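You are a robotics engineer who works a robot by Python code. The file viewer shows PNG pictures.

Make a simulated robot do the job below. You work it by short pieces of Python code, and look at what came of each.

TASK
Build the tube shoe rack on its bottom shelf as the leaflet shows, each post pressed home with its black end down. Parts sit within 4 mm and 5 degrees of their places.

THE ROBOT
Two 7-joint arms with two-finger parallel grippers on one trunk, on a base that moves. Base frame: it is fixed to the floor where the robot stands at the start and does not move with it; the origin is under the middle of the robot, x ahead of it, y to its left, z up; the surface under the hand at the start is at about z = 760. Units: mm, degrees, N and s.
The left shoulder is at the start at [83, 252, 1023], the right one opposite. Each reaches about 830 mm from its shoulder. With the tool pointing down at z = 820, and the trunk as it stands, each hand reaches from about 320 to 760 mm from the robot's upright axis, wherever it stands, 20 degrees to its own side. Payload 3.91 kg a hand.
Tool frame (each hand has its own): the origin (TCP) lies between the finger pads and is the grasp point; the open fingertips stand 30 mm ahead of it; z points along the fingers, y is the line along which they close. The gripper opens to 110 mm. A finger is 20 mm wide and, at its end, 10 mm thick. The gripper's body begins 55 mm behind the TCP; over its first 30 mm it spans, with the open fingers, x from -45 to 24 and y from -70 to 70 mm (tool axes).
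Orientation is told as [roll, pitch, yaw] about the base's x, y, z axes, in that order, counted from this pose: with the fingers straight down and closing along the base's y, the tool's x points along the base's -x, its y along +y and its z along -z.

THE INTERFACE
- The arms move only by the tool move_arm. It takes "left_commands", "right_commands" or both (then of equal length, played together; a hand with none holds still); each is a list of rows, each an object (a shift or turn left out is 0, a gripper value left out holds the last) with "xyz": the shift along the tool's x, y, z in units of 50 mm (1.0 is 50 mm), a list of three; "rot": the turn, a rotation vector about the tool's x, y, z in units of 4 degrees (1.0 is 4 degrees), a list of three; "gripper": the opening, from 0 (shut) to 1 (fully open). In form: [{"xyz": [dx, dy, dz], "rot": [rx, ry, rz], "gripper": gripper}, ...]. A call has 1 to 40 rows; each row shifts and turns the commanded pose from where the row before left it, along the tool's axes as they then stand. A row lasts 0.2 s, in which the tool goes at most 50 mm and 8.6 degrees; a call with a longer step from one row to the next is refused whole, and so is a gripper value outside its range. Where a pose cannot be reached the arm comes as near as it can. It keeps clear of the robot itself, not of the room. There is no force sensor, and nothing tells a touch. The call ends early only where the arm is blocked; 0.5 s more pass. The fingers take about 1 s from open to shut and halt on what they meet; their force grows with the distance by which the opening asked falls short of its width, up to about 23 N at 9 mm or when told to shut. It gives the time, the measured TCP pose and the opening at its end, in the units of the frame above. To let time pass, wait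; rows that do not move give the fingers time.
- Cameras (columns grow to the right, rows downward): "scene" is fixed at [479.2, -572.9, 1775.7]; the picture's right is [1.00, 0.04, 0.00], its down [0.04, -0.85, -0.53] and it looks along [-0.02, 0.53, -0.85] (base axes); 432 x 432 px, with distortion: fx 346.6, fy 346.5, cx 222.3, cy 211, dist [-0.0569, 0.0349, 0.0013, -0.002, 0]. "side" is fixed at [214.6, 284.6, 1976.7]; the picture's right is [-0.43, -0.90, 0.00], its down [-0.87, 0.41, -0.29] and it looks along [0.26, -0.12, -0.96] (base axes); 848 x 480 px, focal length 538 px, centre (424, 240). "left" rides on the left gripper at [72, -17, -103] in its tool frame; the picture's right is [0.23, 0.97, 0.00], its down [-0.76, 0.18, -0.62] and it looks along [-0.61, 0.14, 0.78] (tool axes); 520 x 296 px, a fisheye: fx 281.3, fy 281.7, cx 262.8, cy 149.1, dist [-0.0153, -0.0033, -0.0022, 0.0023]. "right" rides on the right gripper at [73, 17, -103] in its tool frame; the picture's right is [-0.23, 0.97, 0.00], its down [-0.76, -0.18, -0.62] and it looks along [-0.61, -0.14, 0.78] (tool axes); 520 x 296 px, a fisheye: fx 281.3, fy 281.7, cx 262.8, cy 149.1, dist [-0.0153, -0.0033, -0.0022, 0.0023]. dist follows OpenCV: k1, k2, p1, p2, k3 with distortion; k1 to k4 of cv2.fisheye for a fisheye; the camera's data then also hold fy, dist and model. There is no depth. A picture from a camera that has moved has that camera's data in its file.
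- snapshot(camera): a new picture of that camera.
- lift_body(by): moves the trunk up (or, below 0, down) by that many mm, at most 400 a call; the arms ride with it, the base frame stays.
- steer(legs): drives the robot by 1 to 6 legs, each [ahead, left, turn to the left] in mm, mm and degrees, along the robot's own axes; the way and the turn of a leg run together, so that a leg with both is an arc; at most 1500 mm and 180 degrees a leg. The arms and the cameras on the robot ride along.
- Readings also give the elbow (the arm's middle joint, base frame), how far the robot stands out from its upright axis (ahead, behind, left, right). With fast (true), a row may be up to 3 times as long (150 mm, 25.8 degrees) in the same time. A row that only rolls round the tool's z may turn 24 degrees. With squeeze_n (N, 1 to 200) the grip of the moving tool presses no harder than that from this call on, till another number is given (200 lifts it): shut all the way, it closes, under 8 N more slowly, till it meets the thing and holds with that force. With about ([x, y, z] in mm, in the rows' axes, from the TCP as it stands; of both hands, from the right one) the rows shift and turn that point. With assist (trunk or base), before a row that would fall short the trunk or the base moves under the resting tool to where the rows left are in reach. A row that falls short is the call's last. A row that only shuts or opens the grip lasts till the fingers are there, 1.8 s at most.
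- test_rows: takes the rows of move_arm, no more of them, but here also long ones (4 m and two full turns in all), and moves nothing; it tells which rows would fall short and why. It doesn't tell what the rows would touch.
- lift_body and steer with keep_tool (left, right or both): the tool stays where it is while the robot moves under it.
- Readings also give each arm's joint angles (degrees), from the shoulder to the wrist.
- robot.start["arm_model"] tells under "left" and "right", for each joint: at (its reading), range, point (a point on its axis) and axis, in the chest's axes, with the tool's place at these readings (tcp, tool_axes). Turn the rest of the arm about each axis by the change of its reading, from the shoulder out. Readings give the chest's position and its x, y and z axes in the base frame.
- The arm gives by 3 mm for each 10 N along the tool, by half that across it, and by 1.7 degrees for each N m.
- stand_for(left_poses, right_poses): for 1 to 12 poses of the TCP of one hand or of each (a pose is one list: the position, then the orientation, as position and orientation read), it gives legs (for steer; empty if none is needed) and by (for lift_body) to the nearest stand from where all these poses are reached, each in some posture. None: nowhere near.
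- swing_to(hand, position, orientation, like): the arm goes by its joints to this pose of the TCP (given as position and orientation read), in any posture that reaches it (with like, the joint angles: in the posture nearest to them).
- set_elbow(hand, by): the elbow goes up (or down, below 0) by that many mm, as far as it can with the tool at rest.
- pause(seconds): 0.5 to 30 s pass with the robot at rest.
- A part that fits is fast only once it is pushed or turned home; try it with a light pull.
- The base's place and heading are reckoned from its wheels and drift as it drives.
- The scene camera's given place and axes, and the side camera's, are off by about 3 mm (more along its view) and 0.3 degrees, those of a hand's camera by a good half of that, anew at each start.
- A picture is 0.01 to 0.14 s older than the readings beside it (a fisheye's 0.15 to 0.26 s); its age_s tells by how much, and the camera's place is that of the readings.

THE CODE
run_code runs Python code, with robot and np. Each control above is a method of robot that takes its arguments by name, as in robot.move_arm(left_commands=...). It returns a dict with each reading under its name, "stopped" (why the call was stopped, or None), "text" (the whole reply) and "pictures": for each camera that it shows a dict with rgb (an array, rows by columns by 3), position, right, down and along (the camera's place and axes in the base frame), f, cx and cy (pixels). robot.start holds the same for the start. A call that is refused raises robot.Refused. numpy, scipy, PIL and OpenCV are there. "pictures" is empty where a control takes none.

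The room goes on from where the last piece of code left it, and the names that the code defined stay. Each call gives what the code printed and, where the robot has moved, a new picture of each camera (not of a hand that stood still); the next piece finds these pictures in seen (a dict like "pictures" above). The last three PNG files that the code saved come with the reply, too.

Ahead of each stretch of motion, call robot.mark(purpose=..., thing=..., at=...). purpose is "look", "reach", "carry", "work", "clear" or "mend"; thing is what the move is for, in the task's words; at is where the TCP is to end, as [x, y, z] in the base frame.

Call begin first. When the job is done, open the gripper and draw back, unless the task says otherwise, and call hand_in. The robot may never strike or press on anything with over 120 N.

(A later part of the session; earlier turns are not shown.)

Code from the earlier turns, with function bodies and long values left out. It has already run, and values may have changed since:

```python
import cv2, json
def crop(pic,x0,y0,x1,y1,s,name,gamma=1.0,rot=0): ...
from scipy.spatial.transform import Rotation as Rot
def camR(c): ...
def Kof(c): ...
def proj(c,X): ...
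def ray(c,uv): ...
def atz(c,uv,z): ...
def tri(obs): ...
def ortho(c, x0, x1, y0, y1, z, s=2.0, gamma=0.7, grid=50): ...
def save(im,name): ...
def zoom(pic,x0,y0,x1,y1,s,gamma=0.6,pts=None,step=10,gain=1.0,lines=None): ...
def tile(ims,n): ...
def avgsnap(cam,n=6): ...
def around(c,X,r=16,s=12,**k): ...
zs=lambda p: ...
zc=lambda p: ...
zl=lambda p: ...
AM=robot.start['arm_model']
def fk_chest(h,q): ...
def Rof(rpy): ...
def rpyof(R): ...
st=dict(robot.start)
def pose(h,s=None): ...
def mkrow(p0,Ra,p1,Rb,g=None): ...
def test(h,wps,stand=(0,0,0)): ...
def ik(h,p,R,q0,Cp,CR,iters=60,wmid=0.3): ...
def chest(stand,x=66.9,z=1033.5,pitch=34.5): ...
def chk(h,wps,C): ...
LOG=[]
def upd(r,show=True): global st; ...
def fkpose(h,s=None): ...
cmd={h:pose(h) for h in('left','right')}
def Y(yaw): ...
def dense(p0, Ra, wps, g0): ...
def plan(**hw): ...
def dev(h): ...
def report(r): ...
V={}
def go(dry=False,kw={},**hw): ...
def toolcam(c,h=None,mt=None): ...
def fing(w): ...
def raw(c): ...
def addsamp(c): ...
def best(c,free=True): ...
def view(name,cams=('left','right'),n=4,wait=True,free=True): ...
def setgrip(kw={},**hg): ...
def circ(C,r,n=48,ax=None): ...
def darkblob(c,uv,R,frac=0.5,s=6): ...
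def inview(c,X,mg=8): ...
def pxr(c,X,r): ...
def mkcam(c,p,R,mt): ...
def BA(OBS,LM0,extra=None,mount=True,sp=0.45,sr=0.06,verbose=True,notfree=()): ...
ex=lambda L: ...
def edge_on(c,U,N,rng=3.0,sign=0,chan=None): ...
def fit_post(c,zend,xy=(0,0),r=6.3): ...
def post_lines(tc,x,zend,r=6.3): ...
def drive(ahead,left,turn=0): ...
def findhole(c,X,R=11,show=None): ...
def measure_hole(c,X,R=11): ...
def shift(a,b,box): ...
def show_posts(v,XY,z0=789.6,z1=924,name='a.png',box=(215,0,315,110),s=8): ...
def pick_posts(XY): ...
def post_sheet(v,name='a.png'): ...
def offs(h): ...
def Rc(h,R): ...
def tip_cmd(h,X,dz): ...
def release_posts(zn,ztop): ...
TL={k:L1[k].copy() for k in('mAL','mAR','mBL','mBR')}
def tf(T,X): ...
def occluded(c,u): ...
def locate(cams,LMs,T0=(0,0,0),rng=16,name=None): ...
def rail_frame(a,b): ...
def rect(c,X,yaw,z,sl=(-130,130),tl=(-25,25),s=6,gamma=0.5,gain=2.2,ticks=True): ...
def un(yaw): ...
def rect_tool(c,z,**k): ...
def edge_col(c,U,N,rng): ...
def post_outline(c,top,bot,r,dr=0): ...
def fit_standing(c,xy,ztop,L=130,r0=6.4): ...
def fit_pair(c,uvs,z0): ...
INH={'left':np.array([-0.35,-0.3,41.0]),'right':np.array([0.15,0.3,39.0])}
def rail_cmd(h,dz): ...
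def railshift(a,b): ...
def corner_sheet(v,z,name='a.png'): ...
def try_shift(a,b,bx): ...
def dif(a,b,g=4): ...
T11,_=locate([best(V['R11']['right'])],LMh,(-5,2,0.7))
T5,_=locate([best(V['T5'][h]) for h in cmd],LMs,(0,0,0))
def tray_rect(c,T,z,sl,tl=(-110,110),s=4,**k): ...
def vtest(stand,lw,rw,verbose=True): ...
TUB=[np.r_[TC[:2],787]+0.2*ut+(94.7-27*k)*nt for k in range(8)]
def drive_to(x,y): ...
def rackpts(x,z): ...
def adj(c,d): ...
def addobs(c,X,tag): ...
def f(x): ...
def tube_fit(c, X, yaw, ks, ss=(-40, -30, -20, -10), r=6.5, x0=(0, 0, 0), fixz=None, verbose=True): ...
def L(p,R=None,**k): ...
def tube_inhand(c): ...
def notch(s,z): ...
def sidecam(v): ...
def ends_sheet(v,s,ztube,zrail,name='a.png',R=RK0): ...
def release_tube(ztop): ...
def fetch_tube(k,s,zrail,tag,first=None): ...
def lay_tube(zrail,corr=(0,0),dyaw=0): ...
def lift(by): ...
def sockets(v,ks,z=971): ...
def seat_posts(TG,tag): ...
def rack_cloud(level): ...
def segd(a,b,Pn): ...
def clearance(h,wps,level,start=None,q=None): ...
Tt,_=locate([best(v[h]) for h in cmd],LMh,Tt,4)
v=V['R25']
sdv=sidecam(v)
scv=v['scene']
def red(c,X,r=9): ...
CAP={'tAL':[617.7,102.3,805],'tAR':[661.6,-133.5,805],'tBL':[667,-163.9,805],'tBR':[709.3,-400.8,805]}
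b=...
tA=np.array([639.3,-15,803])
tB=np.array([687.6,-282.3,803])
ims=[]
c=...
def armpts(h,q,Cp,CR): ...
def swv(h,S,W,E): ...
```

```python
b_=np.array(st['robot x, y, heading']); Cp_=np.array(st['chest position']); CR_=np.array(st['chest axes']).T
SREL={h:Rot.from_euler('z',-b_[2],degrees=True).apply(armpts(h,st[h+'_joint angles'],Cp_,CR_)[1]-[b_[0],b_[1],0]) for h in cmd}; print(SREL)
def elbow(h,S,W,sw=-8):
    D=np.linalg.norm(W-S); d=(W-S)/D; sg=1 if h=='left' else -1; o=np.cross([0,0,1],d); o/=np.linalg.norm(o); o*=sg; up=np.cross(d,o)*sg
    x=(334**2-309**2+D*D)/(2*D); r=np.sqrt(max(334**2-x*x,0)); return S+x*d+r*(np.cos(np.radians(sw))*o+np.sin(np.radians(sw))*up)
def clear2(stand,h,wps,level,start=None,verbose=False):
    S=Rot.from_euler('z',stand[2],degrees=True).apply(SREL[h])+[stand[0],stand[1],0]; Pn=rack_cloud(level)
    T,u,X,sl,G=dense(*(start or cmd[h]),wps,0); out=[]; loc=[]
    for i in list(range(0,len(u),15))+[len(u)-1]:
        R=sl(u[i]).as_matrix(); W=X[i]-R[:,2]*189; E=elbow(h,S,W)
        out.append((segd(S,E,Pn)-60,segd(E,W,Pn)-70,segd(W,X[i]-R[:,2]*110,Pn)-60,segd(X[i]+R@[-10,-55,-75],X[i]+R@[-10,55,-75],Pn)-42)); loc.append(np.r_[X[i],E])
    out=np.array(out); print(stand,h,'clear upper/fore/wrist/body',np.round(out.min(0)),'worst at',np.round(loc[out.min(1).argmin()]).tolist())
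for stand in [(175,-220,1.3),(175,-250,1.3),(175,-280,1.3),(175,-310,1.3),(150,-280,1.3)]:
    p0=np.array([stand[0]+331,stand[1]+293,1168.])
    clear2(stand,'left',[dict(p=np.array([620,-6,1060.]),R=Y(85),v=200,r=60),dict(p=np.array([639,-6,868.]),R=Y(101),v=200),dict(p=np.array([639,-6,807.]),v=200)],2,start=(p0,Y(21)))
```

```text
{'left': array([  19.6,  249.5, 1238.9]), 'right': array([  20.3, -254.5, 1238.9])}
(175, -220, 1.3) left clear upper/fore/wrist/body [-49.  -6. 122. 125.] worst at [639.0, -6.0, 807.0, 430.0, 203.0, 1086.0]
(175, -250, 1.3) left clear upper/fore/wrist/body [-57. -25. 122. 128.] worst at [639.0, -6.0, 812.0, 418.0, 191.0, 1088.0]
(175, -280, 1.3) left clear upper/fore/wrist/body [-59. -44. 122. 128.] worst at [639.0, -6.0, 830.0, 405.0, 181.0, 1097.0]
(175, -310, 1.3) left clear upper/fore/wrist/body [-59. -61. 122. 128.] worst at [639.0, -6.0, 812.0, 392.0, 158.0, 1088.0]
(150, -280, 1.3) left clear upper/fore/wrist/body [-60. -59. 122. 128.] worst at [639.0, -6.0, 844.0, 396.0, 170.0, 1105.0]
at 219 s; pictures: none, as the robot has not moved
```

```python
Pn=rack_cloud(2)
def armclear(h,S,X,sw=-6):
    W=np.array(X,float)+[0,0,189]; E=elbow(h,S,W,sw); return min(segd(S,E,Pn)-60,segd(E,W,Pn)-70),np.linalg.norm(W-S),E
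res=[]
for hd in (-30,-20,-10,0,10,20,30):
    Rz=Rot.from_euler('z',hd,degrees=True).as_matrix()
    for bx in range(0,221,20):
        for by in range(-600,100,20):
            SL=Rz@SREL['left']+[bx,by,0]; SR=Rz@SREL['right']+[bx,by,0]
            DR=np.linalg.norm(np.array([692,-270,996])-SR); DL=np.linalg.norm(np.array([639,-6,996])-SL)
            if DR>612 or DL>612: continue
            c_=min(armclear('left',SL,[639,-6,z])[0] for z in (807,870,930))
            res.append((c_,hd,bx,by,DL,DR))
res.sort(reverse=True)
for hd in (-30,-20,-10,0,10,20,30):
    print([np.round(r_).astype(int).tolist() for r_ in res if r_[1]==hd][:5])
print(AM['left']['range'],AM['right']['range'])
```

```text
[]
[[-27, -20, 220, -160, 405, 607], [-37, -20, 220, -140, 409, 603], [-45, -20, 220, -120, 414, 600], [-53, -20, 220, -100, 420, 597], [-55, -20, 200, -60, 449, 611]]
[[-7, -10, 160, -80, 511, 610], [-8, -10, 180, -120, 482, 598], [-9, -10, 180, -140, 477, 602], [-10, -10, 220, -180, 437, 576], [-11, -10, 200, -160, 457, 588]]
[[17, 0, 140, 20, 604, 586], [15, 0, 140, 0, 595, 585], [11, 0, 140, -20, 587, 585], [10, 0, 160, -60, 555, 568], [9, 0, 160, -40, 563, 567]]
[[13, 10, 180, 20, 607, 511], [12, 10, 180, 0, 598, 510], [11, 10, 200, -40, 565, 492], [10, 10, 200, 60, 610, 499], [10, 10, 200, -20, 573, 492]]
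[[55, 20, 220, -460, 583, 609], [52, 20, 200, -440, 593, 608], [50, 20, 180, -420, 604, 608], [40, 20, 220, -440, 576, 595], [37, 20, 200, -420, 587, 595]]
[[62, 30, 220, -420, 610, 544], [47, 30, 220, -400, 604, 531], [35, 30, 200, -360, 612, 519], [33, 30, 220, -380, 599, 518], [23, 30, 200, -340, 608, 508]]
[[-66.0, 170.0], [-23.0, 147.0], [-147.0, 147.0], [2.0, 144.0], [-164.0, 164.0], [-115.0, 115.0], [-172.0, 172.0]] [[-66.0, 170.0], [-23.0, 147.0], [-147.0, 147.0], [2.0, 144.0], [-164.0, 164.0], [-115.0, 115.0], [-172.0, 172.0]]
at 219 s; pictures: none, as the robot has not moved
```

```python
print(np.round(TUB,1) if not isinstance(TUB,dict) else TUB)
for uv_ in [(168,378),(183,150),(402,377),(293,95)]: print('table',np.round(atz(scv,uv_,760)[0]))
for uv_ in [(155,104),(110,104),(210,75),(145,255),(158,220)]: print('floor',np.round(atz(scv,uv_,0)[0]))
def rtest(stand,rw,lw=None):
    Rz=Rot.from_euler('z',stand[2],degrees=True).as_matrix(); pk=Rz@[280,500,1200]+[stand[0],stand[1],0]
    return vtest(stand,lw or [(*pk,35+stand[2])],rw)
for stand in [(110,400,1.3),(110,400,10),(90,400,15),(110,430,10),(120,440,5),(90,420,20),(130,470,1.3)]:
    rw=[(451,600,1183,6),(451,634,1125,6),(451,634,1200,6),(600,40,1190,-60),(639,-6,807,-79),(639,-6,1183,-79),(505,171,1125,6),(505,171,1200,6),(577,-160,900,-79),(577,-160,803,-79),(577,-160,1190,-79),(560,411,1135,-84),(399,394,1135,-84)]
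    rtest(stand,rw)
```

```text
[[ 386.8 -198.1  787. ]
 [ 413.3 -193.3  787. ]
 [ 439.9 -188.5  787. ]
 [ 466.5 -183.7  787. ]
 [ 493.1 -178.9  787. ]
 [ 519.6 -174.2  787. ]
 [ 546.2 -169.4  787. ]
 [ 572.8 -164.6  787. ]]
table [ 330. -471.  760.]
table [287. 335. 760.]
table [ 961. -446.  760.]
table [739. 681. 760.]
floor [-117. 1468.   -0.]
floor [-459. 1457.    0.]
floor [ 277. 1832.   -0.]
floor [ 11. 227.   0.]
floor [ 52. 457.   0.]
(110, 400, 1.3) right hand would fall short: row 1, 2, 3, 4 (row 1: the arm would meet the robot's body; short by 24.0 mm and 1.0 degrees; another posture of the arm reaches the last pose; with assist the robot looks for a place from which the rows are in reach)
(110, 400, 10) right hand would fall short: row 3 (row 3: the arm would meet the robot's body; short by 54.0 mm and 0.0 degrees; another posture of the arm reaches the last pose; with assist the robot looks for a place from which the rows are in reach)
(90, 400, 15) every row is in reach
(110, 430, 10) every row is in reach
(120, 440, 5) every row is in reach
(90, 420, 20) every row is in reach
(130, 470, 1.3) every row is in reach
at 219 s; pictures: scene, side
```

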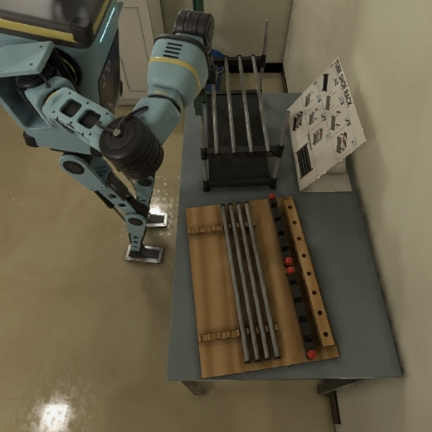

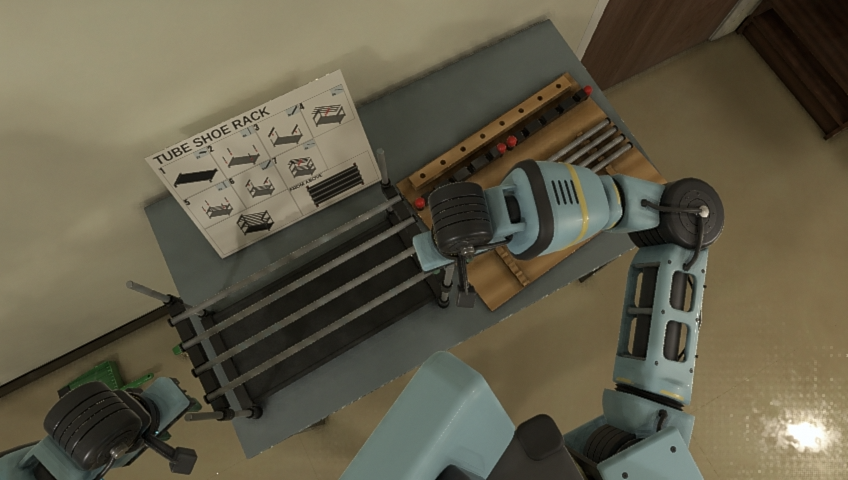

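```python
for stand in [(170,-290,1.3),(170,-320,1.3),(160,-330,1.3),(150,-360,1.3)]:
    rw=[(stand[0]+389,stand[1]-165,1168,-4)]
    lw=[(680,-240,1000,90),(692,-270,868,101),(692,-270,807,101),(692,-270,900,101),(stand[0]+350,stand[1]+240,1183,96)]
    vtest(stand,lw,rw)
    p0=np.array([stand[0]+324,stand[1]+300,1168.])
    clear2(stand,'left',[dict(p=np.array([670,-220,1050.]),R=Y(75),v=200,r=60),dict(p=np.array([692,-270,868.]),R=Y(101),v=200),dict(p=np.array([692,-270,807.]),v=200)],2,start=(p0,Y(21)))
    print('D',np.linalg.norm(Rot.from_euler('z',1.3,degrees=True).apply(SREL['left'])+[stand[0],stand[1],0]-[692,-270,996]))
for stand in [(110,300,1.3),(110,340,1.3),(100,370,1.3),(90,340,1.3)]:
    rw=[(600,20,1168,-50),(639,-6,807,-79),(639,-6,1183,-79),(499,226,1183,-84),(505,171,1125,6),(505,171,1200,6),(577,-160,900,-79),(577,-160,803,-79),(577,-160,1190,-79),(560,411,1195,-84),(560,411,1135,-84),(399,394,1135,-84),(399,394,1195,-84),(497,-175,803,-79)]
    lw=[(457,579,1183,96)]*4+[(451,634,1125,6),(451,634,1200,6),(390,820,1200,30)]
    vtest(stand,lw,rw)
    S_=Rot.from_euler('z',1.3,degrees=True).apply(SREL['right'])+[stand[0],stand[1],0]; print('D',[round(np.linalg.norm(S_-np.array(w[:3])-[0,0,189])) for w in rw])
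```

```text
(170, -290, 1.3) every row is in reach
(170, -290, 1.3) left clear upper/fore/wrist/body [ 70.  70. 189. 148.] worst at [573.0, -94.0, 1115.0, 438.0, 177.0, 1240.0]
D 608.2189049399896
(170, -320, 1.3) every row is in reach
(170, -320, 1.3) left clear upper/fore/wrist/body [ 72.  66. 208. 164.] worst at [573.0, -110.0, 1115.0, 430.0, 156.0, 1240.0]
D 597.5253737929462
(160, -330, 1.3) every row is in reach
(160, -330, 1.3) left clear upper/fore/wrist/body [ 72.  63. 211. 166.] worst at [568.0, -116.0, 1115.0, 418.0, 147.0, 1240.0]
D 602.82616758598
(150, -360, 1.3) every row is in reach
(150, -360, 1.3) left clear upper/fore/wrist/body [ 74.  64. 229. 183.] worst at [562.0, -132.0, 1115.0, 402.0, 124.0, 1240.0]
D 602.7988290685375
(110, 300, 1.3) every row is in reach
D [479, 561, 523, 426, 397, 417, 509, 546, 506, 578, 566, 444, 460, 490]
(110, 340, 1.3) every row is in reach
D [483, 566, 528, 411, 386, 407, 527, 562, 524, 553, 541, 414, 430, 509]
(100, 370, 1.3) every row is in reach
D [498, 580, 544, 411, 390, 411, 550, 583, 547, 544, 532, 399, 416, 532]
(90, 340, 1.3) every row is in reach
D [502, 584, 547, 429, 405, 425, 544, 578, 541, 569, 557, 427, 443, 524]
at 219 s; pictures: scene, side
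```

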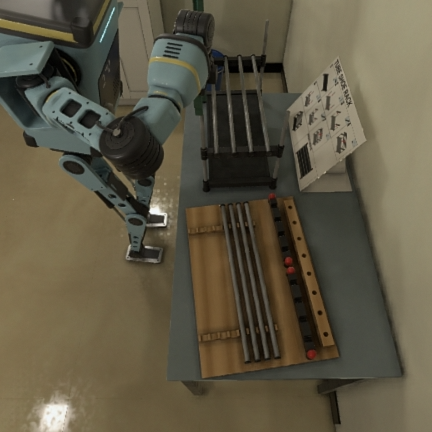

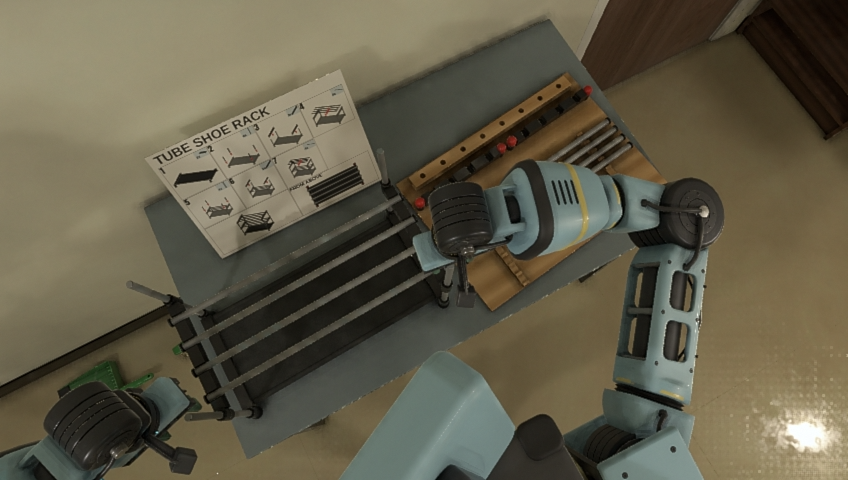

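```python
for uv_ in [(600,85),(740,0),(735,25),(830,138),(847,120),(847,300),(847,479)]: print(uv_,'floor',np.round(atz(sdv,uv_,0)[0]))
for uv_ in [(0,431),(100,431),(300,431),(0,300)]: print(uv_,'floor',np.round(atz(scv,uv_,0)[0]))
```

```text
(600, 85) floor [1040. -926.    0.]
(740, 0) floor [ 1146. -1706.     0.]
(735, 25) floor [ 1047. -1611.     0.]
(830, 138) floor [  428. -1646.    -0.]
(847, 120) floor [  465. -1761.     0.]
(847, 300) floor [ -139. -1289.     0.]
(847, 479) floor [-633. -903.    0.]
(0, 431) floor [-491. -641.    0.]
(100, 431) floor [ -53. -621.    0.]
(300, 431) floor [ 822. -585.    0.]
(0, 300) floor [-716.  -66.    0.]
at 219 s; pictures: none, as the robot has not moved
```

```python
LMh={k:TL[k] for k in TL if k[0]=='h'}
tA=np.array([639.0,-14.6,803]); tB=np.array([687.6,-282.3,803])
X=tf(Tt,tB); y=100.2+Tt[2]
robot.mark(purpose='reach',thing='red-capped top rail',at=[float(X[0]),float(X[1]),807.])
drive_to(170,-320)
b=st['robot x, y, heading']
wps=[L([X[0]-22,X[1]+45,1040],78,v=230,r=80,g=0.31),L([X[0],X[1],868],y,v=180,g=0.31)]
clear2(b,'left',wps,2)
go(left=wps)
v=view('W1',cams=('left','side','scene'))
c=best(v['left']); T1,ob=locate([c],LMh,Tt)
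ims=[rect(c,tf(T1,tB),100.2+T1[2],803,sl=(-60,140),tl=(-60,30),s=7)]
save(tile(ims,1),'a.png')
```

```text
base [ 149.6 -223.3    1.6]
t 228.2 stopped stopped in leg 1: the robot was blocked (the scanner: something stands in the base's way); the commanded pose is now the measured one
  l cmd [ 475.5   75.5 1167.5] dev [0.7 0.1 0.2] fkdev [-0.6 -0.1 -0.1] rot [-0.04, -0.02, 0.12] grip 46.6 q [111, 65, -77, 127, -74, 105, -96]
  r cmd [ 533.4 -390.1 1167.6] dev [ 0.  -0.5 -0.9] fkdev [-0.2 -0.4 -0.3] rot [-0.08, -0.1, 0.02] grip 46.6 q [109, 44, -77, 117, -77, 104, -99]
t: 228.2
left_position: [476.2, 75.6, 1167.7]
left_orientation: [0.1, 0.1, 21.6]
left_grip_width: 46.6
left_joint angles: [110.9, 64.7, -76.8, 126.8, -73.8, 104.6, -95.7]
left_elbow: [317.6, 323.2, 1273.3]
right_position: [533.4, -390.6, 1166.7]
right_orientation: [-0.1, -0.3, -3.5]
right_grip_width: 46.6
right_joint angles: [109.1, 43.8, -76.8, 117.2, -77.3, 103.6, -99.2]
right_elbow: [438.7, -675.0, 1279.6]
trunk travel left (down, up): [-493.0, 21.0]
robot x, y, heading: [149.6, -223.3, 1.6]
stands out: [428.0, 280.0, 610.0, 531.0]
chest position: [147.1, -221.4, 1245.3]
chest axes: [[0.9767, 0.0312, -0.2122], [-0.032, 0.9995, 0.0], [0.2121, 0.0068, 0.9772]]
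stopped in leg 1: the robot was blocked (the scanner: something stands in the base's way); the commanded pose is now the measured one
Traceback (most recent call last):
  File "code87", line 5, in <module>
    drive_to(170,-320)
    ~~~~~~~~^^^^^^^^^^
  File "code52", line 4, in drive_to
    drive(d[0]*np.cos(a)+d[1]*np.sin(a),-d[0]*np.sin(a)+d[1]*np.cos(a))
    ~~~~~^^^^^^^^^^^^^^^^^^^^^^^^^^^^^^^^^^^^^^^^^^^^^^^^^^^^^^^^^^^^^^
  File "code24", line 13, in drive
    if r['stopped']: print(r['text']); raise RuntimeError('stopped')
                                       ^^^^^^^^^^^^^^^^^^^^^^^^^^^^^
RuntimeError: stopped
at 228 s; pictures: scene, right, left, side
```

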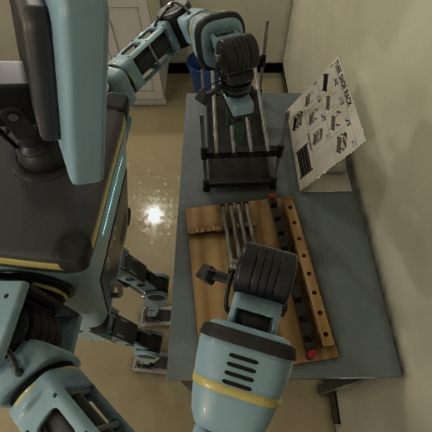

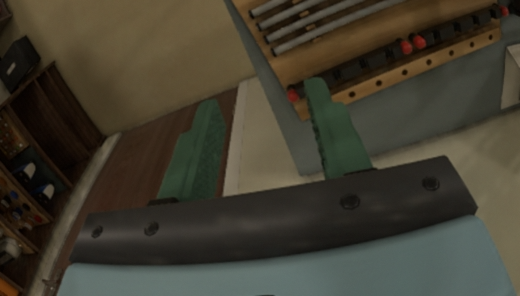

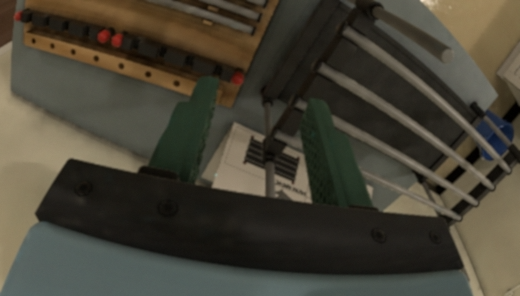

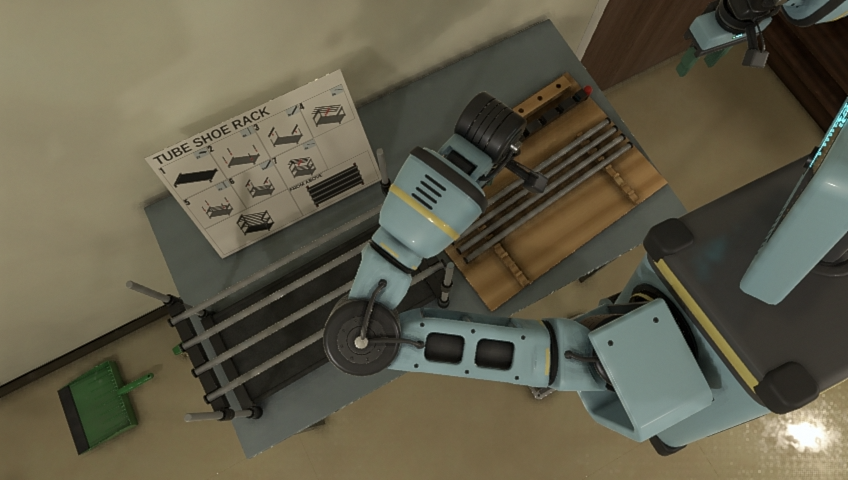

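```python
v=view('W0',cams=('left','right','side','scene'),wait=False)
print('table corner shift',try_shift(V['R25']['side'],v['side'],(520,8,575,60)),'leaflet',try_shift(V['R25']['side'],v['side'],(140,140,260,260)),'rack',try_shift(V['R25']['side'],v['side'],(120,275,215,350)))
T1,ob=locate([best(v[h]) for h in cmd],LMh,Tt)
b=st['robot x, y, heading']; X=tf(T1,tB); y=100.2+T1[2]; print(X,y)
for hd in (1.6,-8,-12,-16,-20):
    stand=(b[0],b[1],hd); Rz=Rot.from_euler('z',hd-b[2],degrees=True).as_matrix(); B_=np.array([b[0],b[1],0])
    pl_=Rz@(cmd['left'][0]-B_)+B_; pr_=Rz@(cmd['right'][0]-B_)+B_
    vtest(stand,[(X[0]-22,X[1]+45,1040,78),(X[0],X[1],868,y),(X[0],X[1],805,y)],[(*pr_,-3.5+hd-b[2])])
    clear2(stand,'left',[dict(p=np.array([X[0]-22,X[1]+45,1040.]),R=Y(75),v=200,r=60),dict(p=np.r_[X[:2],868.],R=Y(101),v=200),dict(p=np.r_[X[:2],807.],v=200)],2,start=(pl_,Y(21+hd)))
    print('D',np.linalg.norm(Rot.from_euler('z',hd,degrees=True).apply(SREL['left'])+B_-np.r_[X[:2],996]))
```

```text
W0 left raw-cmd [ 0.5  0.  -0.4] [-0.07, -0.01, 0.08] off [ 0.2  0.  -0.2] [-0.04, -0.01, 0.05]
W0 right raw-cmd [ 0.2 -0.8 -0.6] [-0.08, -0.02, 0.01] off [ 0.1 -0.3 -0.2] [-0.05, -0.01, 0.01]
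table corner shift ([0.32, 0.43], 0.979) leaflet ([0.01, 0.02], 0.968) rack ([0.02, 0.04], 0.988)
T [-2.66, 10.32, 1.7] [('l', 'h1', [0.4, -0.3]), ('l', 'h2', [0.6, -0.3]), ('l', 'h3', [0.5, -0.4]), ('l', 'h4', [0.5, -0.4]), ('l', 'h5', [0.4, -0.4]), ('l', 'h6', [0.4, -0.2]), ('l', 'h7', [0.3, -0.1]), ('r', 'h0', [-0.3, 0.2]), ('r', 'h1', [-0.2, 0.5]), ('r', 'h2', [-0.2, 0.5]), ('r', 'h3', [-0.2, 0.5]), ('r', 'h4', [-0.2, 0.4]), ('r', 'h5', [-0.0, 0.7]), ('r', 'h6', [0.1, 0.9])]
[ 693.3 -267.8  803. ] 101.90365147267335
(149.6, -223.3, 1.6) left hand would fall short: row 3 (row 3: the arm would meet the robot's body; short by 63.0 mm and 0.0 degrees; the last pose is in reach with the trunk moved by -100.0 mm; with assist the robot looks for a place from which the rows are in reach)
(149.6, -223.3, 1.6) left clear upper/fore/wrist/body [ 62.  72. 147. 114.] worst at [593.0, -103.0, 1091.0, 463.0, 172.0, 1229.0]
D 653.9427352922419
(149.6, -223.3, -8) every row is in reach
(149.6, -223.3, -8) left clear upper/fore/wrist/body [ 68.  91. 198. 160.] worst at [589.0, -91.0, 1110.0, 489.0, 195.0, 1238.0]
D 618.0679264849207
(149.6, -223.3, -12) every row is in reach
(149.6, -223.3, -12) left clear upper/fore/wrist/body [ 73.  82. 211. 168.] worst at [597.0, -105.0, 1110.0, 510.0, 184.0, 1237.0]
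D 602.6845263911979
(149.6, -223.3, -16) every row is in reach
(149.6, -223.3, -16) left clear upper/fore/wrist/body [ 78.  74. 228. 181.] worst at [632.0, -162.0, 1081.0, 548.0, 131.0, 1223.0]
D 587.1301969827673
(149.6, -223.3, -20) every row is in reach
(149.6, -223.3, -20) left clear upper/fore/wrist/body [ 79.  69. 248. 200.] worst at [636.0, -172.0, 1081.0, 564.0, 125.0, 1222.0]
D 571.4698718621395
at 228 s; pictures: scene, side
```

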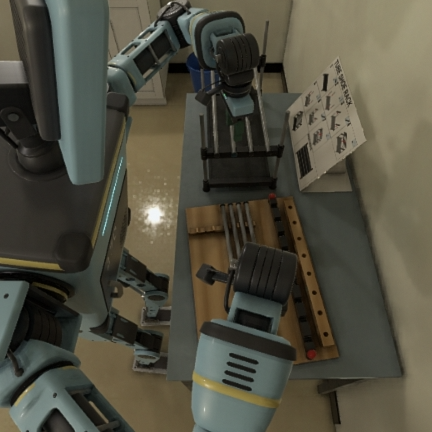

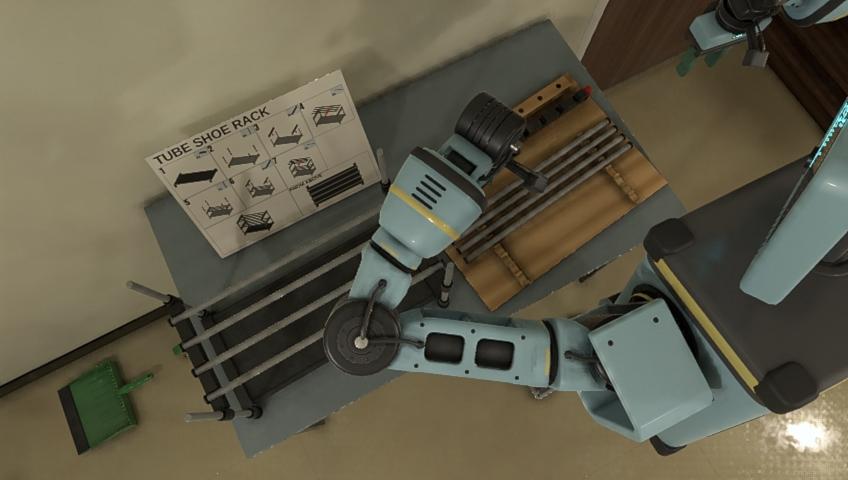

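```python
Tt=T1
robot.mark(purpose='reach',thing='red-capped top rail',at=[float(X[0]),float(X[1]),807.])
drive(0,0,-15)
b=st['robot x, y, heading']
wps=[L([X[0]-22,X[1]+45,1040],75,v=230,r=80,g=0.31,w=42),L([X[0],X[1],868],y,v=180,g=0.31)]
clear2(b,'left',wps,2)
go(left=wps)
v=view('W1',cams=('left','side','scene'))
c=best(v['left']); T1,ob=locate([c],LMh,Tt)
ims=[rect(c,tf(T1,tB),100.2+T1[2],803,sl=(-60,140),tl=(-60,30),s=7)]
save(tile(ims,1),'a.png')
```

```text
base [ 148.9 -221.6  -13. ]
t 229.6 stopped None
  l cmd [ 541.   -21.  1167.4] dev [ 0.3 -0.4  0.6] fkdev [0.1 0.5 0. ] rot [-0.1, -0.02, -0.16] grip 46.6 q [111, 65, -77, 127, -74, 105, -96]
  r cmd [ 476.5 -486.  1167.4] dev [-0.6 -1.2  0.6] fkdev [-0.7  0.6 -0. ] rot [-0.06, -0.08, -0.12] grip 46.6 q [109, 44, -77, 117, -77, 104, -99]
[148.9, -221.6, -13.0] left clear upper/fore/wrist/body [ 74.  79. 218. 173.] worst at [590.0, -97.0, 1120.0, 508.0, 194.0, 1242.0]
t 233.3 stopped None
  l cmd [ 693.3 -267.8  868. ] dev [-0.5 -1.2 -0.2] fkdev [-0.6 -1.6 -0.1] rot [0.08, 0.12, -0.4] grip 34.0 q [84, 12, -93, 62, -102, 76, -14]
  r cmd [ 476.5 -486.  1167.4] dev [-0.7 -1.6  0.7] fkdev [-0.1 -0.8 -0.1] rot [-0.06, -0.08, -0.22] grip 46.6 q [109, 44, -77, 117, -77, 104, -99]
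W1 left raw-cmd [-0.4 -1.2 -0.7] [0.07, 0.17, -0.32] off [-0.1 -0.5 -0.3] [0.04, 0.1, -0.19]
T [-0.66, 10.71, 1.26] [('l', 'h5', [0.1, -0.3]), ('l', 'h6', [-0.1, 0.2])]
at 234 s; pictures: scene, right, left, side, a.png
```

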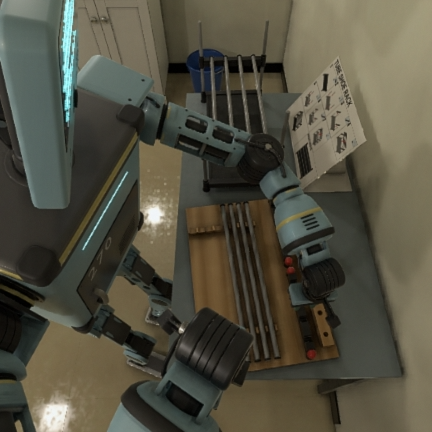

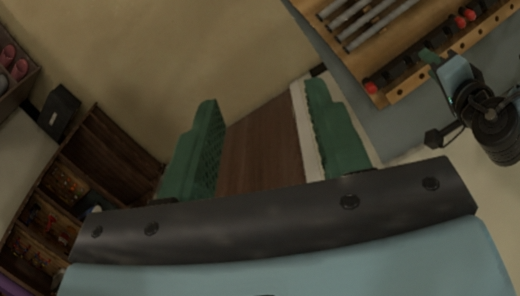

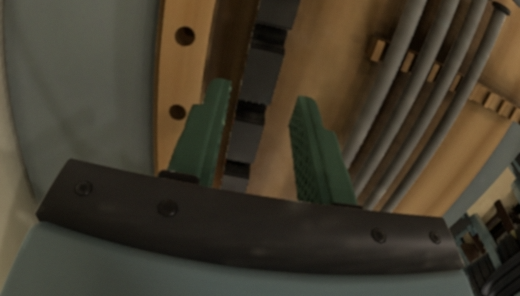

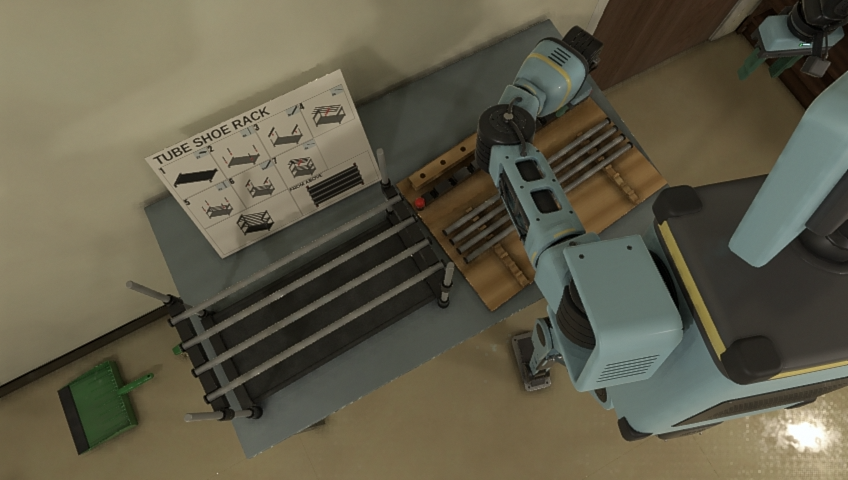

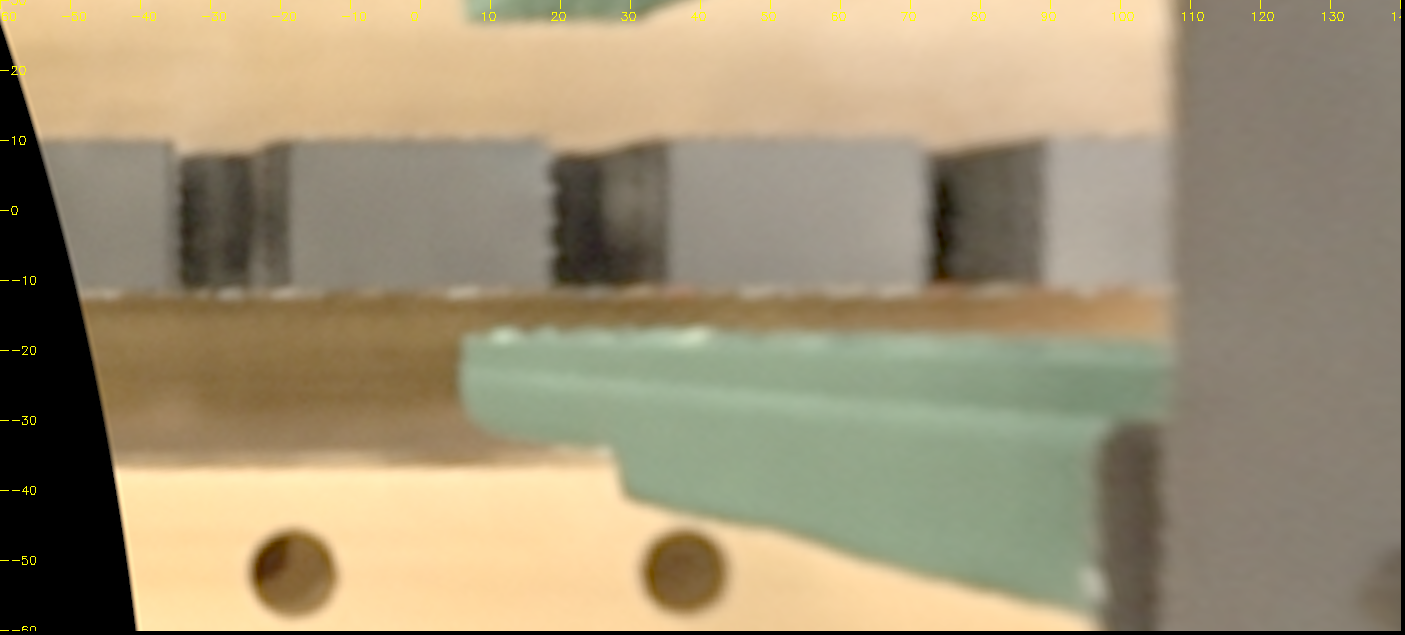

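```python
y=100.2+T1[2]+0.15; u_,n_=un(y); G=tf(T1,tB)-0.7*n_
go(left=[L(np.r_[G[:2],850],y,v=70,r=6),L(np.r_[G[:2],807],v=60)])
assert dev('left')[0][2]-offs('left')[0][2]<3
v0=view('W2',cams=('left',),n=2)
setgrip(left=0)
v=view('W3',cams=('left',),free=False)
print(raw(v['left'])[0],st['left_grip_width'])
ims=[rect_tool(v['left'],4,sl=(-100,60),tl=(-30,30),s=8),rect_tool(V['T8']['left'],4,sl=(-100,60),tl=(-30,30),s=8)]
print({k:V[k]['left']['cmd'][0] for k in('T6','T7','T8','T9')},{k:V[k]['left']['w'] for k in('T6','T7','T8','T9')})
save(tile(ims,1),'a.png')
```

```text
t 235.3 stopped None
  l cmd [ 694.  -267.9  807.3] dev [-0.4 -0.6 -0.5] fkdev [-0.8 -0.7 -0.5] rot [0.1, 0.32, -0.31] grip 34.0 q [79, 8, -95, 52, -104, 70, -18]
  r cmd [ 476.5 -486.  1167.4] dev [-0.7 -1.7  0.6] fkdev [-0.1 -0.8 -0.1] rot [-0.06, -0.08, -0.22] grip 46.6 q [109, 44, -77, 117, -77, 104, -99]
W2 left raw-cmd [-0.2 -1.2 -0.8] [0.08, 0.23, -0.19] off [-0.2 -0.7 -0.4] [0.07, 0.18, -0.19]
t 236.4 stopped None
  l cmd [ 694.  -267.9  807.3] dev [-0.3 -0.7 -0.2] fkdev [-0.5 -1.4  0.5] rot [0.1, 0.32, -0.21] grip 21.3 q [79, 8, -95, 52, -104, 70, -18]
  r cmd [ 476.5 -486.  1167.4] dev [-0.7 -1.7  0.5] fkdev [-0.1 -0.8 -0.1] rot [-0.03, 0.01, -0.22] grip 46.6 q [109, 44, -77, 117, -77, 104, -99]
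W3 left raw-cmd [-0.2 -1.2 -0.7] [0.08, 0.23, -0.19] off [-0.2 -0.7 -0.4] [0.07, 0.18, -0.19]
[ 693.7 -269.1  806.5] 21.3
{'T6': array([ 469.9,  151.4, 1004.8]), 'T7': array([594. , -15.4, 868.2]), 'T8': array([595.4, -15.3, 807.4]), 'T9': array([ 538.,   62., 1020.])} {'T6': 46.5, 'T7': 38.4, 'T8': 21.6, 'T9': 21.6}
at 237 s; pictures: scene, left, side, a.png
```

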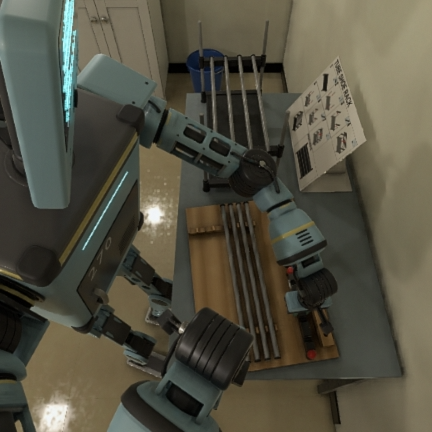

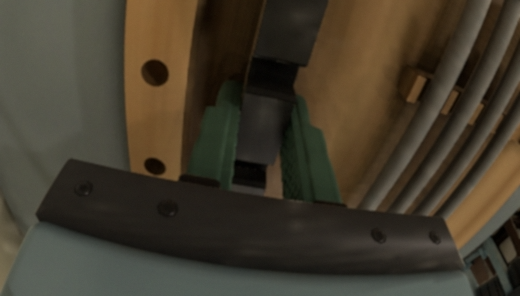

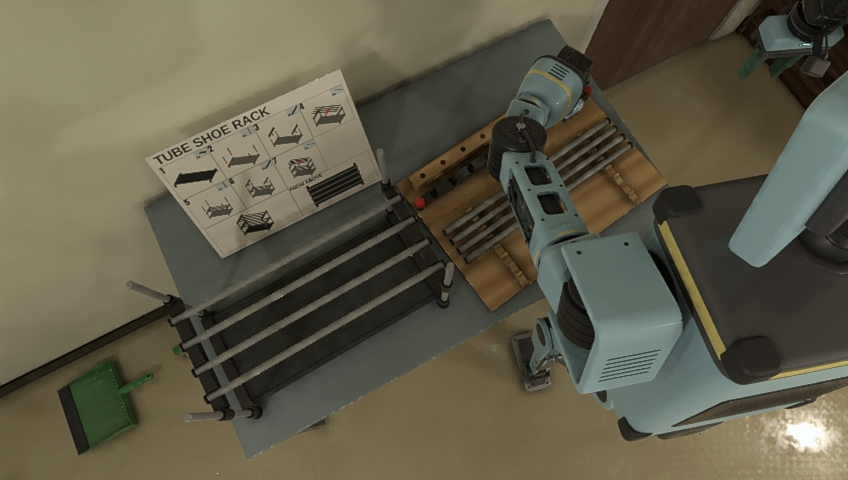

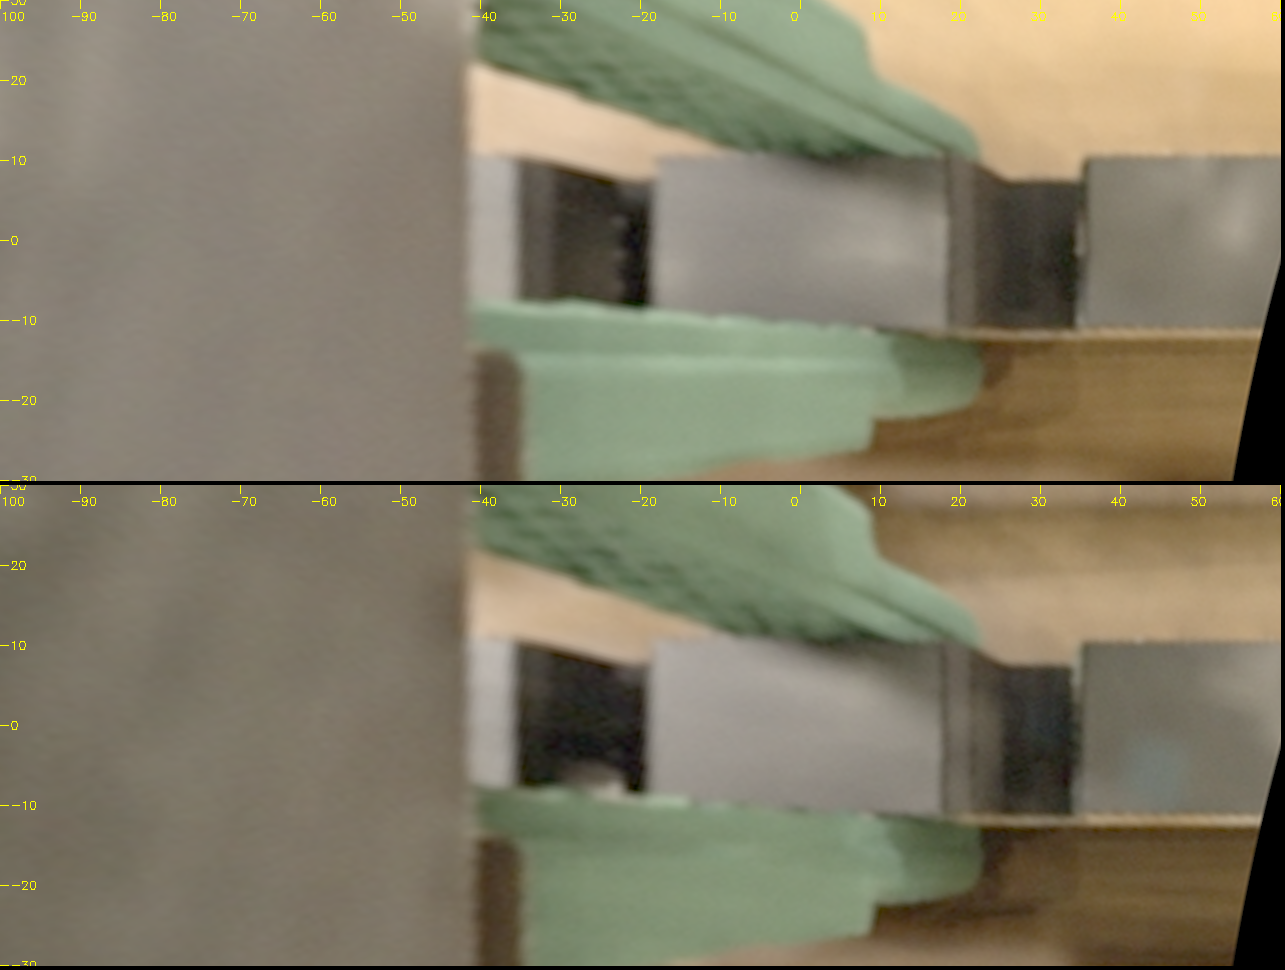

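```python
INH['left']=np.array([0.2,-0.3,40.8])
def drive_arc(x,y,hd):
    b=st['robot x, y, heading']; D=np.radians(hd-b[2]); a=np.radians(b[2])+D/2; d=np.array([x-b[0],y-b[1]])/np.sinc(D/2/np.pi)
    drive(d[0]*np.cos(a)+d[1]*np.sin(a),-d[0]*np.sin(a)+d[1]*np.cos(a),hd-b[2])
stand=(100,335,2.5); b=st['robot x, y, heading']
rel=Rot.from_euler('z',-stand[2],degrees=True).apply([457-stand[0],579-stand[1],1183]); Pc=Rot.from_euler('z',b[2],degrees=True).apply(rel)+[b[0],b[1],0]; yc=96.5-stand[2]+b[2]; print(Pc,yc)
robot.mark(purpose='carry',thing='red-capped top rail',at=[451.,634.,1130.])
wps=[L(np.r_[G[:2],850],v=80,r=0),L(np.r_[G[:2]+[-10,12],1010],98,v=220,r=90),L(Pc,yc,v=220)]
clear2(b,'left',wps,2)
go(left=wps)
print(st['left_grip_width']); assert st['left_grip_width']>20
drive_arc(*stand)
v=view('W4',cams=('left','right','side','scene'))
T2,ob=locate([best(v['right'])],LMh,Tt)
```

```text
[ 558.1  -82.  1183. ] 81.0
[148.9, -221.7, -13.0] left clear upper/fore/wrist/body [ 87.  87. 271. 251.] worst at [634.0, -186.0, 1080.0, 545.0, 107.0, 1224.0]
t 240.4 stopped None
  l cmd [ 558.3  -81.3 1183.4] dev [ 0.  -1.6 -0.3] fkdev [ 0.3 -0.8  0.1] rot [-0.05, 0.09, 0.01] grip 21.3 q [112, 53, -77, 120, -74, 105, -16]
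  r cmd [ 476.5 -486.  1167.4] dev [-0.1 -1.  -0.2] fkdev [-0.  -0.9 -0.3] rot [-0.03, 0.01, -0.22] grip 46.6 q [109, 44, -77, 117, -78, 104, -99]
21.3
base [ 95.5 328.1   2.8]
t 245.8 stopped None
  l cmd [ 456.5  572.7 1183. ] dev [-0.2 -0.3  1.3] fkdev [0.3 1.5 1.6] rot [-0.1, -0.01, 0.2] grip 21.3 q [112, 53, -77, 120, -74, 105, -16]
  r cmd [ 488.7  161.8 1167.4] dev [-0.  -0.4  0.1] fkdev [0.4 0.4 0.2] rot [0.07, -0.1, -0.12] grip 46.6 q [109, 44, -77, 117, -77, 104, -99]
W4 left raw-cmd [0.3 0.6 0.8] [-0.07, -0.08, 0.23] off [0.1 0.2 0.3] [-0.04, -0.05, 0.14]
W4 right raw-cmd [-0.5  0.9 -0.6] [-0.0, -0.03, -0.1] off [-0.2  0.4 -0.2] [-0.0, -0.02, -0.06]
T [-2.74, 2.48, 1.61] [('r', 'h0', [0.1, -0.0]), ('r', 'h4', [-0.1, -0.0]), ('r', 'h5', [-0.2, -0.1]), ('r', 'h6', [0.1, 0.1]), ('r', 'h7', [0.0, 0.1])]
at 246 s; pictures: scene, right, left, side
```

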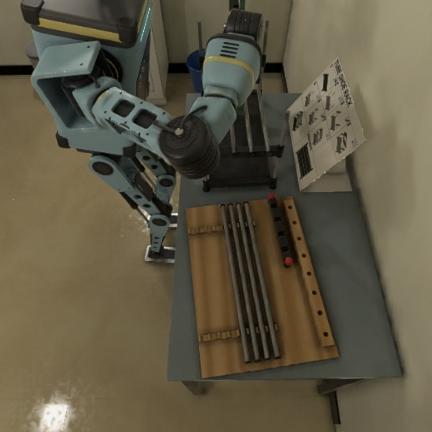

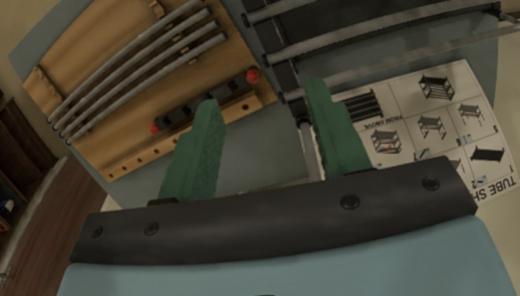

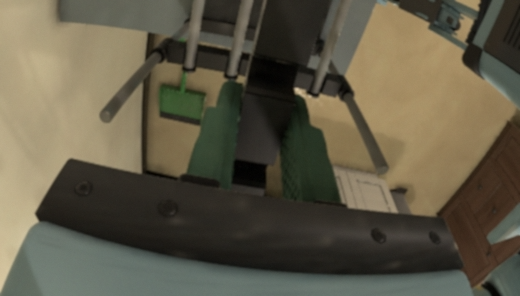

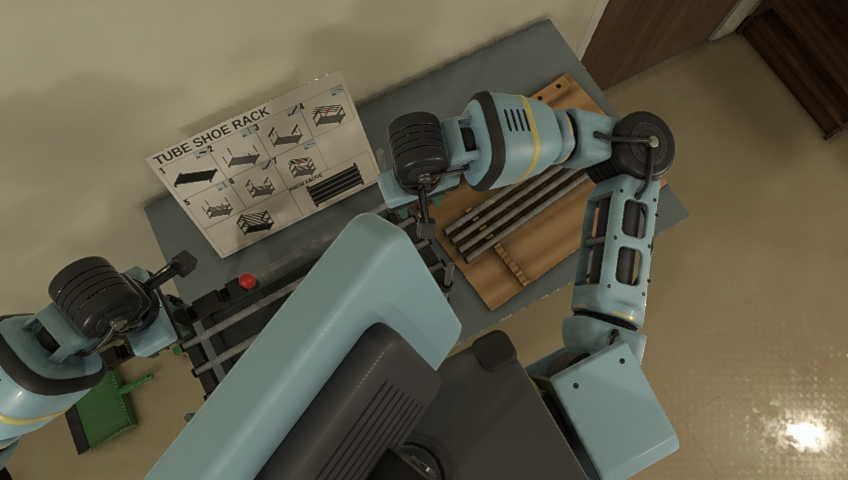

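```python
Tt=T2
def Rr(p,R=None,**k):
    d=dict(p=np.array(p,float)-offs('right')[0],**k)
    if R is not None: d['R']=Rc('right',Y(R))
    return d
X=tf(Tt,tA); y=100.1+Tt[2]-180; print(X,y)
robot.mark(purpose='reach',thing='red-capped top rail',at=[float(X[0]),float(X[1]),807.])
wps=[Rr([570,5,1168],-32,v=200,r=70,g=0.36,w=42),Rr([X[0]-3,X[1]-8,990],-73,v=220,r=60,g=0.31,w=42),Rr([X[0],X[1],868],y,v=160,g=0.31)]
b=st['robot x, y, heading']; clear2(b,'right',wps,2)
go(right=wps)
v=view('W5',cams=('right','side','scene'))
c=best(v['right']); T1,ob=locate([c],LMh,Tt)
save(rect(c,X,y+180,803,sl=(-140,60),tl=(-60,30),s=7),'a.png')
```

```text
[636.6  -9.6 803. ] -78.29440832929356
[95.5, 328.3, 2.8] right clear upper/fore/wrist/body [177. 121. 120. 111.] worst at [525.0, 91.0, 1168.0, 365.0, -159.0, 1271.0]
t 250.0 stopped None
  l cmd [ 456.5  572.7 1183. ] dev [0.8 1.2 1.1] fkdev [-0.9  1.5 -0.1] rot [-0.1, -0.01, 0.2] grip 21.3 q [112, 53, -77, 120, -74, 105, -15]
  r cmd [636.8 -10.  868.2] dev [-0.6  2.   0.1] fkdev [-1.7 -0.2 -1.1] rot [0.07, 0.1, -0.07] grip 33.7 q [82, 47, -90, 75, -99, 72, -70]
W5 right raw-cmd [-0.9  1.8 -0.4] [-0.08, 0.06, -0.09] off [-0.4  0.8 -0.3] [-0.05, 0.03, -0.08]
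T [-1.07, 3.76, 1.52] [('r', 'h1', [0.0, 0.1]), ('r', 'h2', [-0.0, -0.2])]
at 250 s; pictures: scene, right, side, a.png
```

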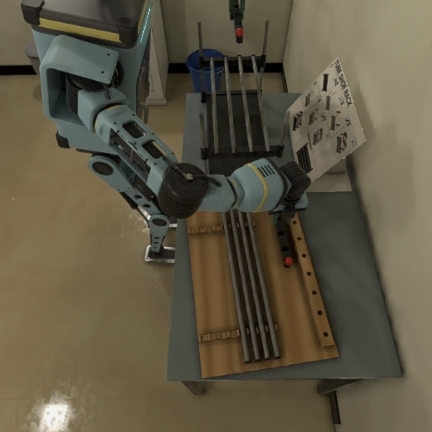

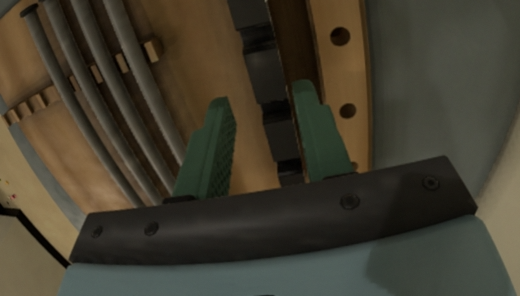

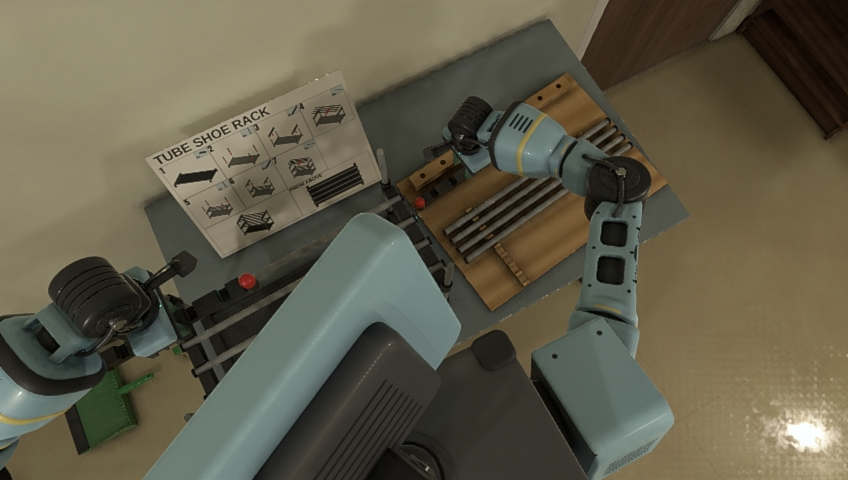

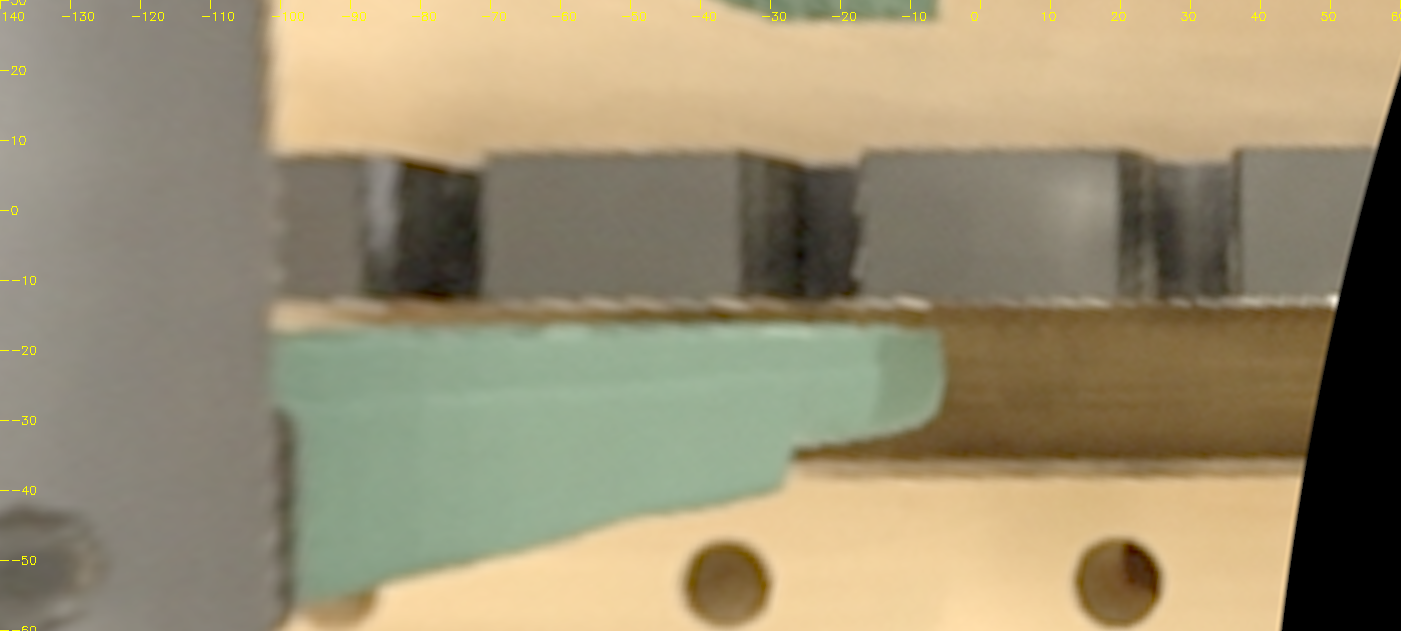

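```python
u_,n_=un(y+180); G=X+1.35*u_-2.15*n_; y=y+0.15
go(right=[Rr(np.r_[G[:2],850],y,v=70,r=6),Rr(np.r_[G[:2],807],v=60)])
assert dev('right')[0][2]-offs('right')[0][2]<3
setgrip(right=0)
v=view('W6',cams=('right',))
print(raw(v['right'])[0],st['right_grip_width'])
ims=[rect_tool(v['right'],4,sl=(-60,60),tl=(-25,25),s=10),rect_tool(V['T8']['right'],4,sl=(-60,60),tl=(-25,25),s=10)]
save(tile(ims,1),'a.png')
```

```text
t 252.0 stopped None
  l cmd [ 456.5  572.7 1183. ] dev [0.8 1.2 1.1] fkdev [-0.8  1.5 -0.1] rot [-0.1, -0.01, 0.2] grip 21.3 q [112, 53, -77, 120, -74, 105, -15]
  r cmd [638.9  -8.7 807.3] dev [-1.  -0.3 -0.6] fkdev [-1.4  0.8 -1.1] rot [-0.17, 0.11, -0.23] grip 33.7 q [77, 42, -91, 66, -100, 66, -73]
t 252.6 stopped None
  l cmd [ 456.5  572.7 1183. ] dev [0.9 1.2 1. ] fkdev [-0.8  1.5 -0.1] rot [-0.1, -0.01, 0.2] grip 21.3 q [112, 53, -77, 120, -74, 105, -15]
  r cmd [638.9  -8.7 807.3] dev [-0.9 -0.1 -0.7] fkdev [-1.2  0.2 -1.2] rot [-0.17, 0.11, -0.23] grip 21.6 q [77, 42, -91, 66, -100, 66, -73]
W6 right raw-cmd [-0.1  1.  -0.5] [-0.1, 0.09, -0.23] off [-0.3  0.9 -0.3] [-0.08, 0.06, -0.17]
[638.7  -7.6 806.9] 21.6
at 253 s; pictures: scene, right, side, a.png
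```

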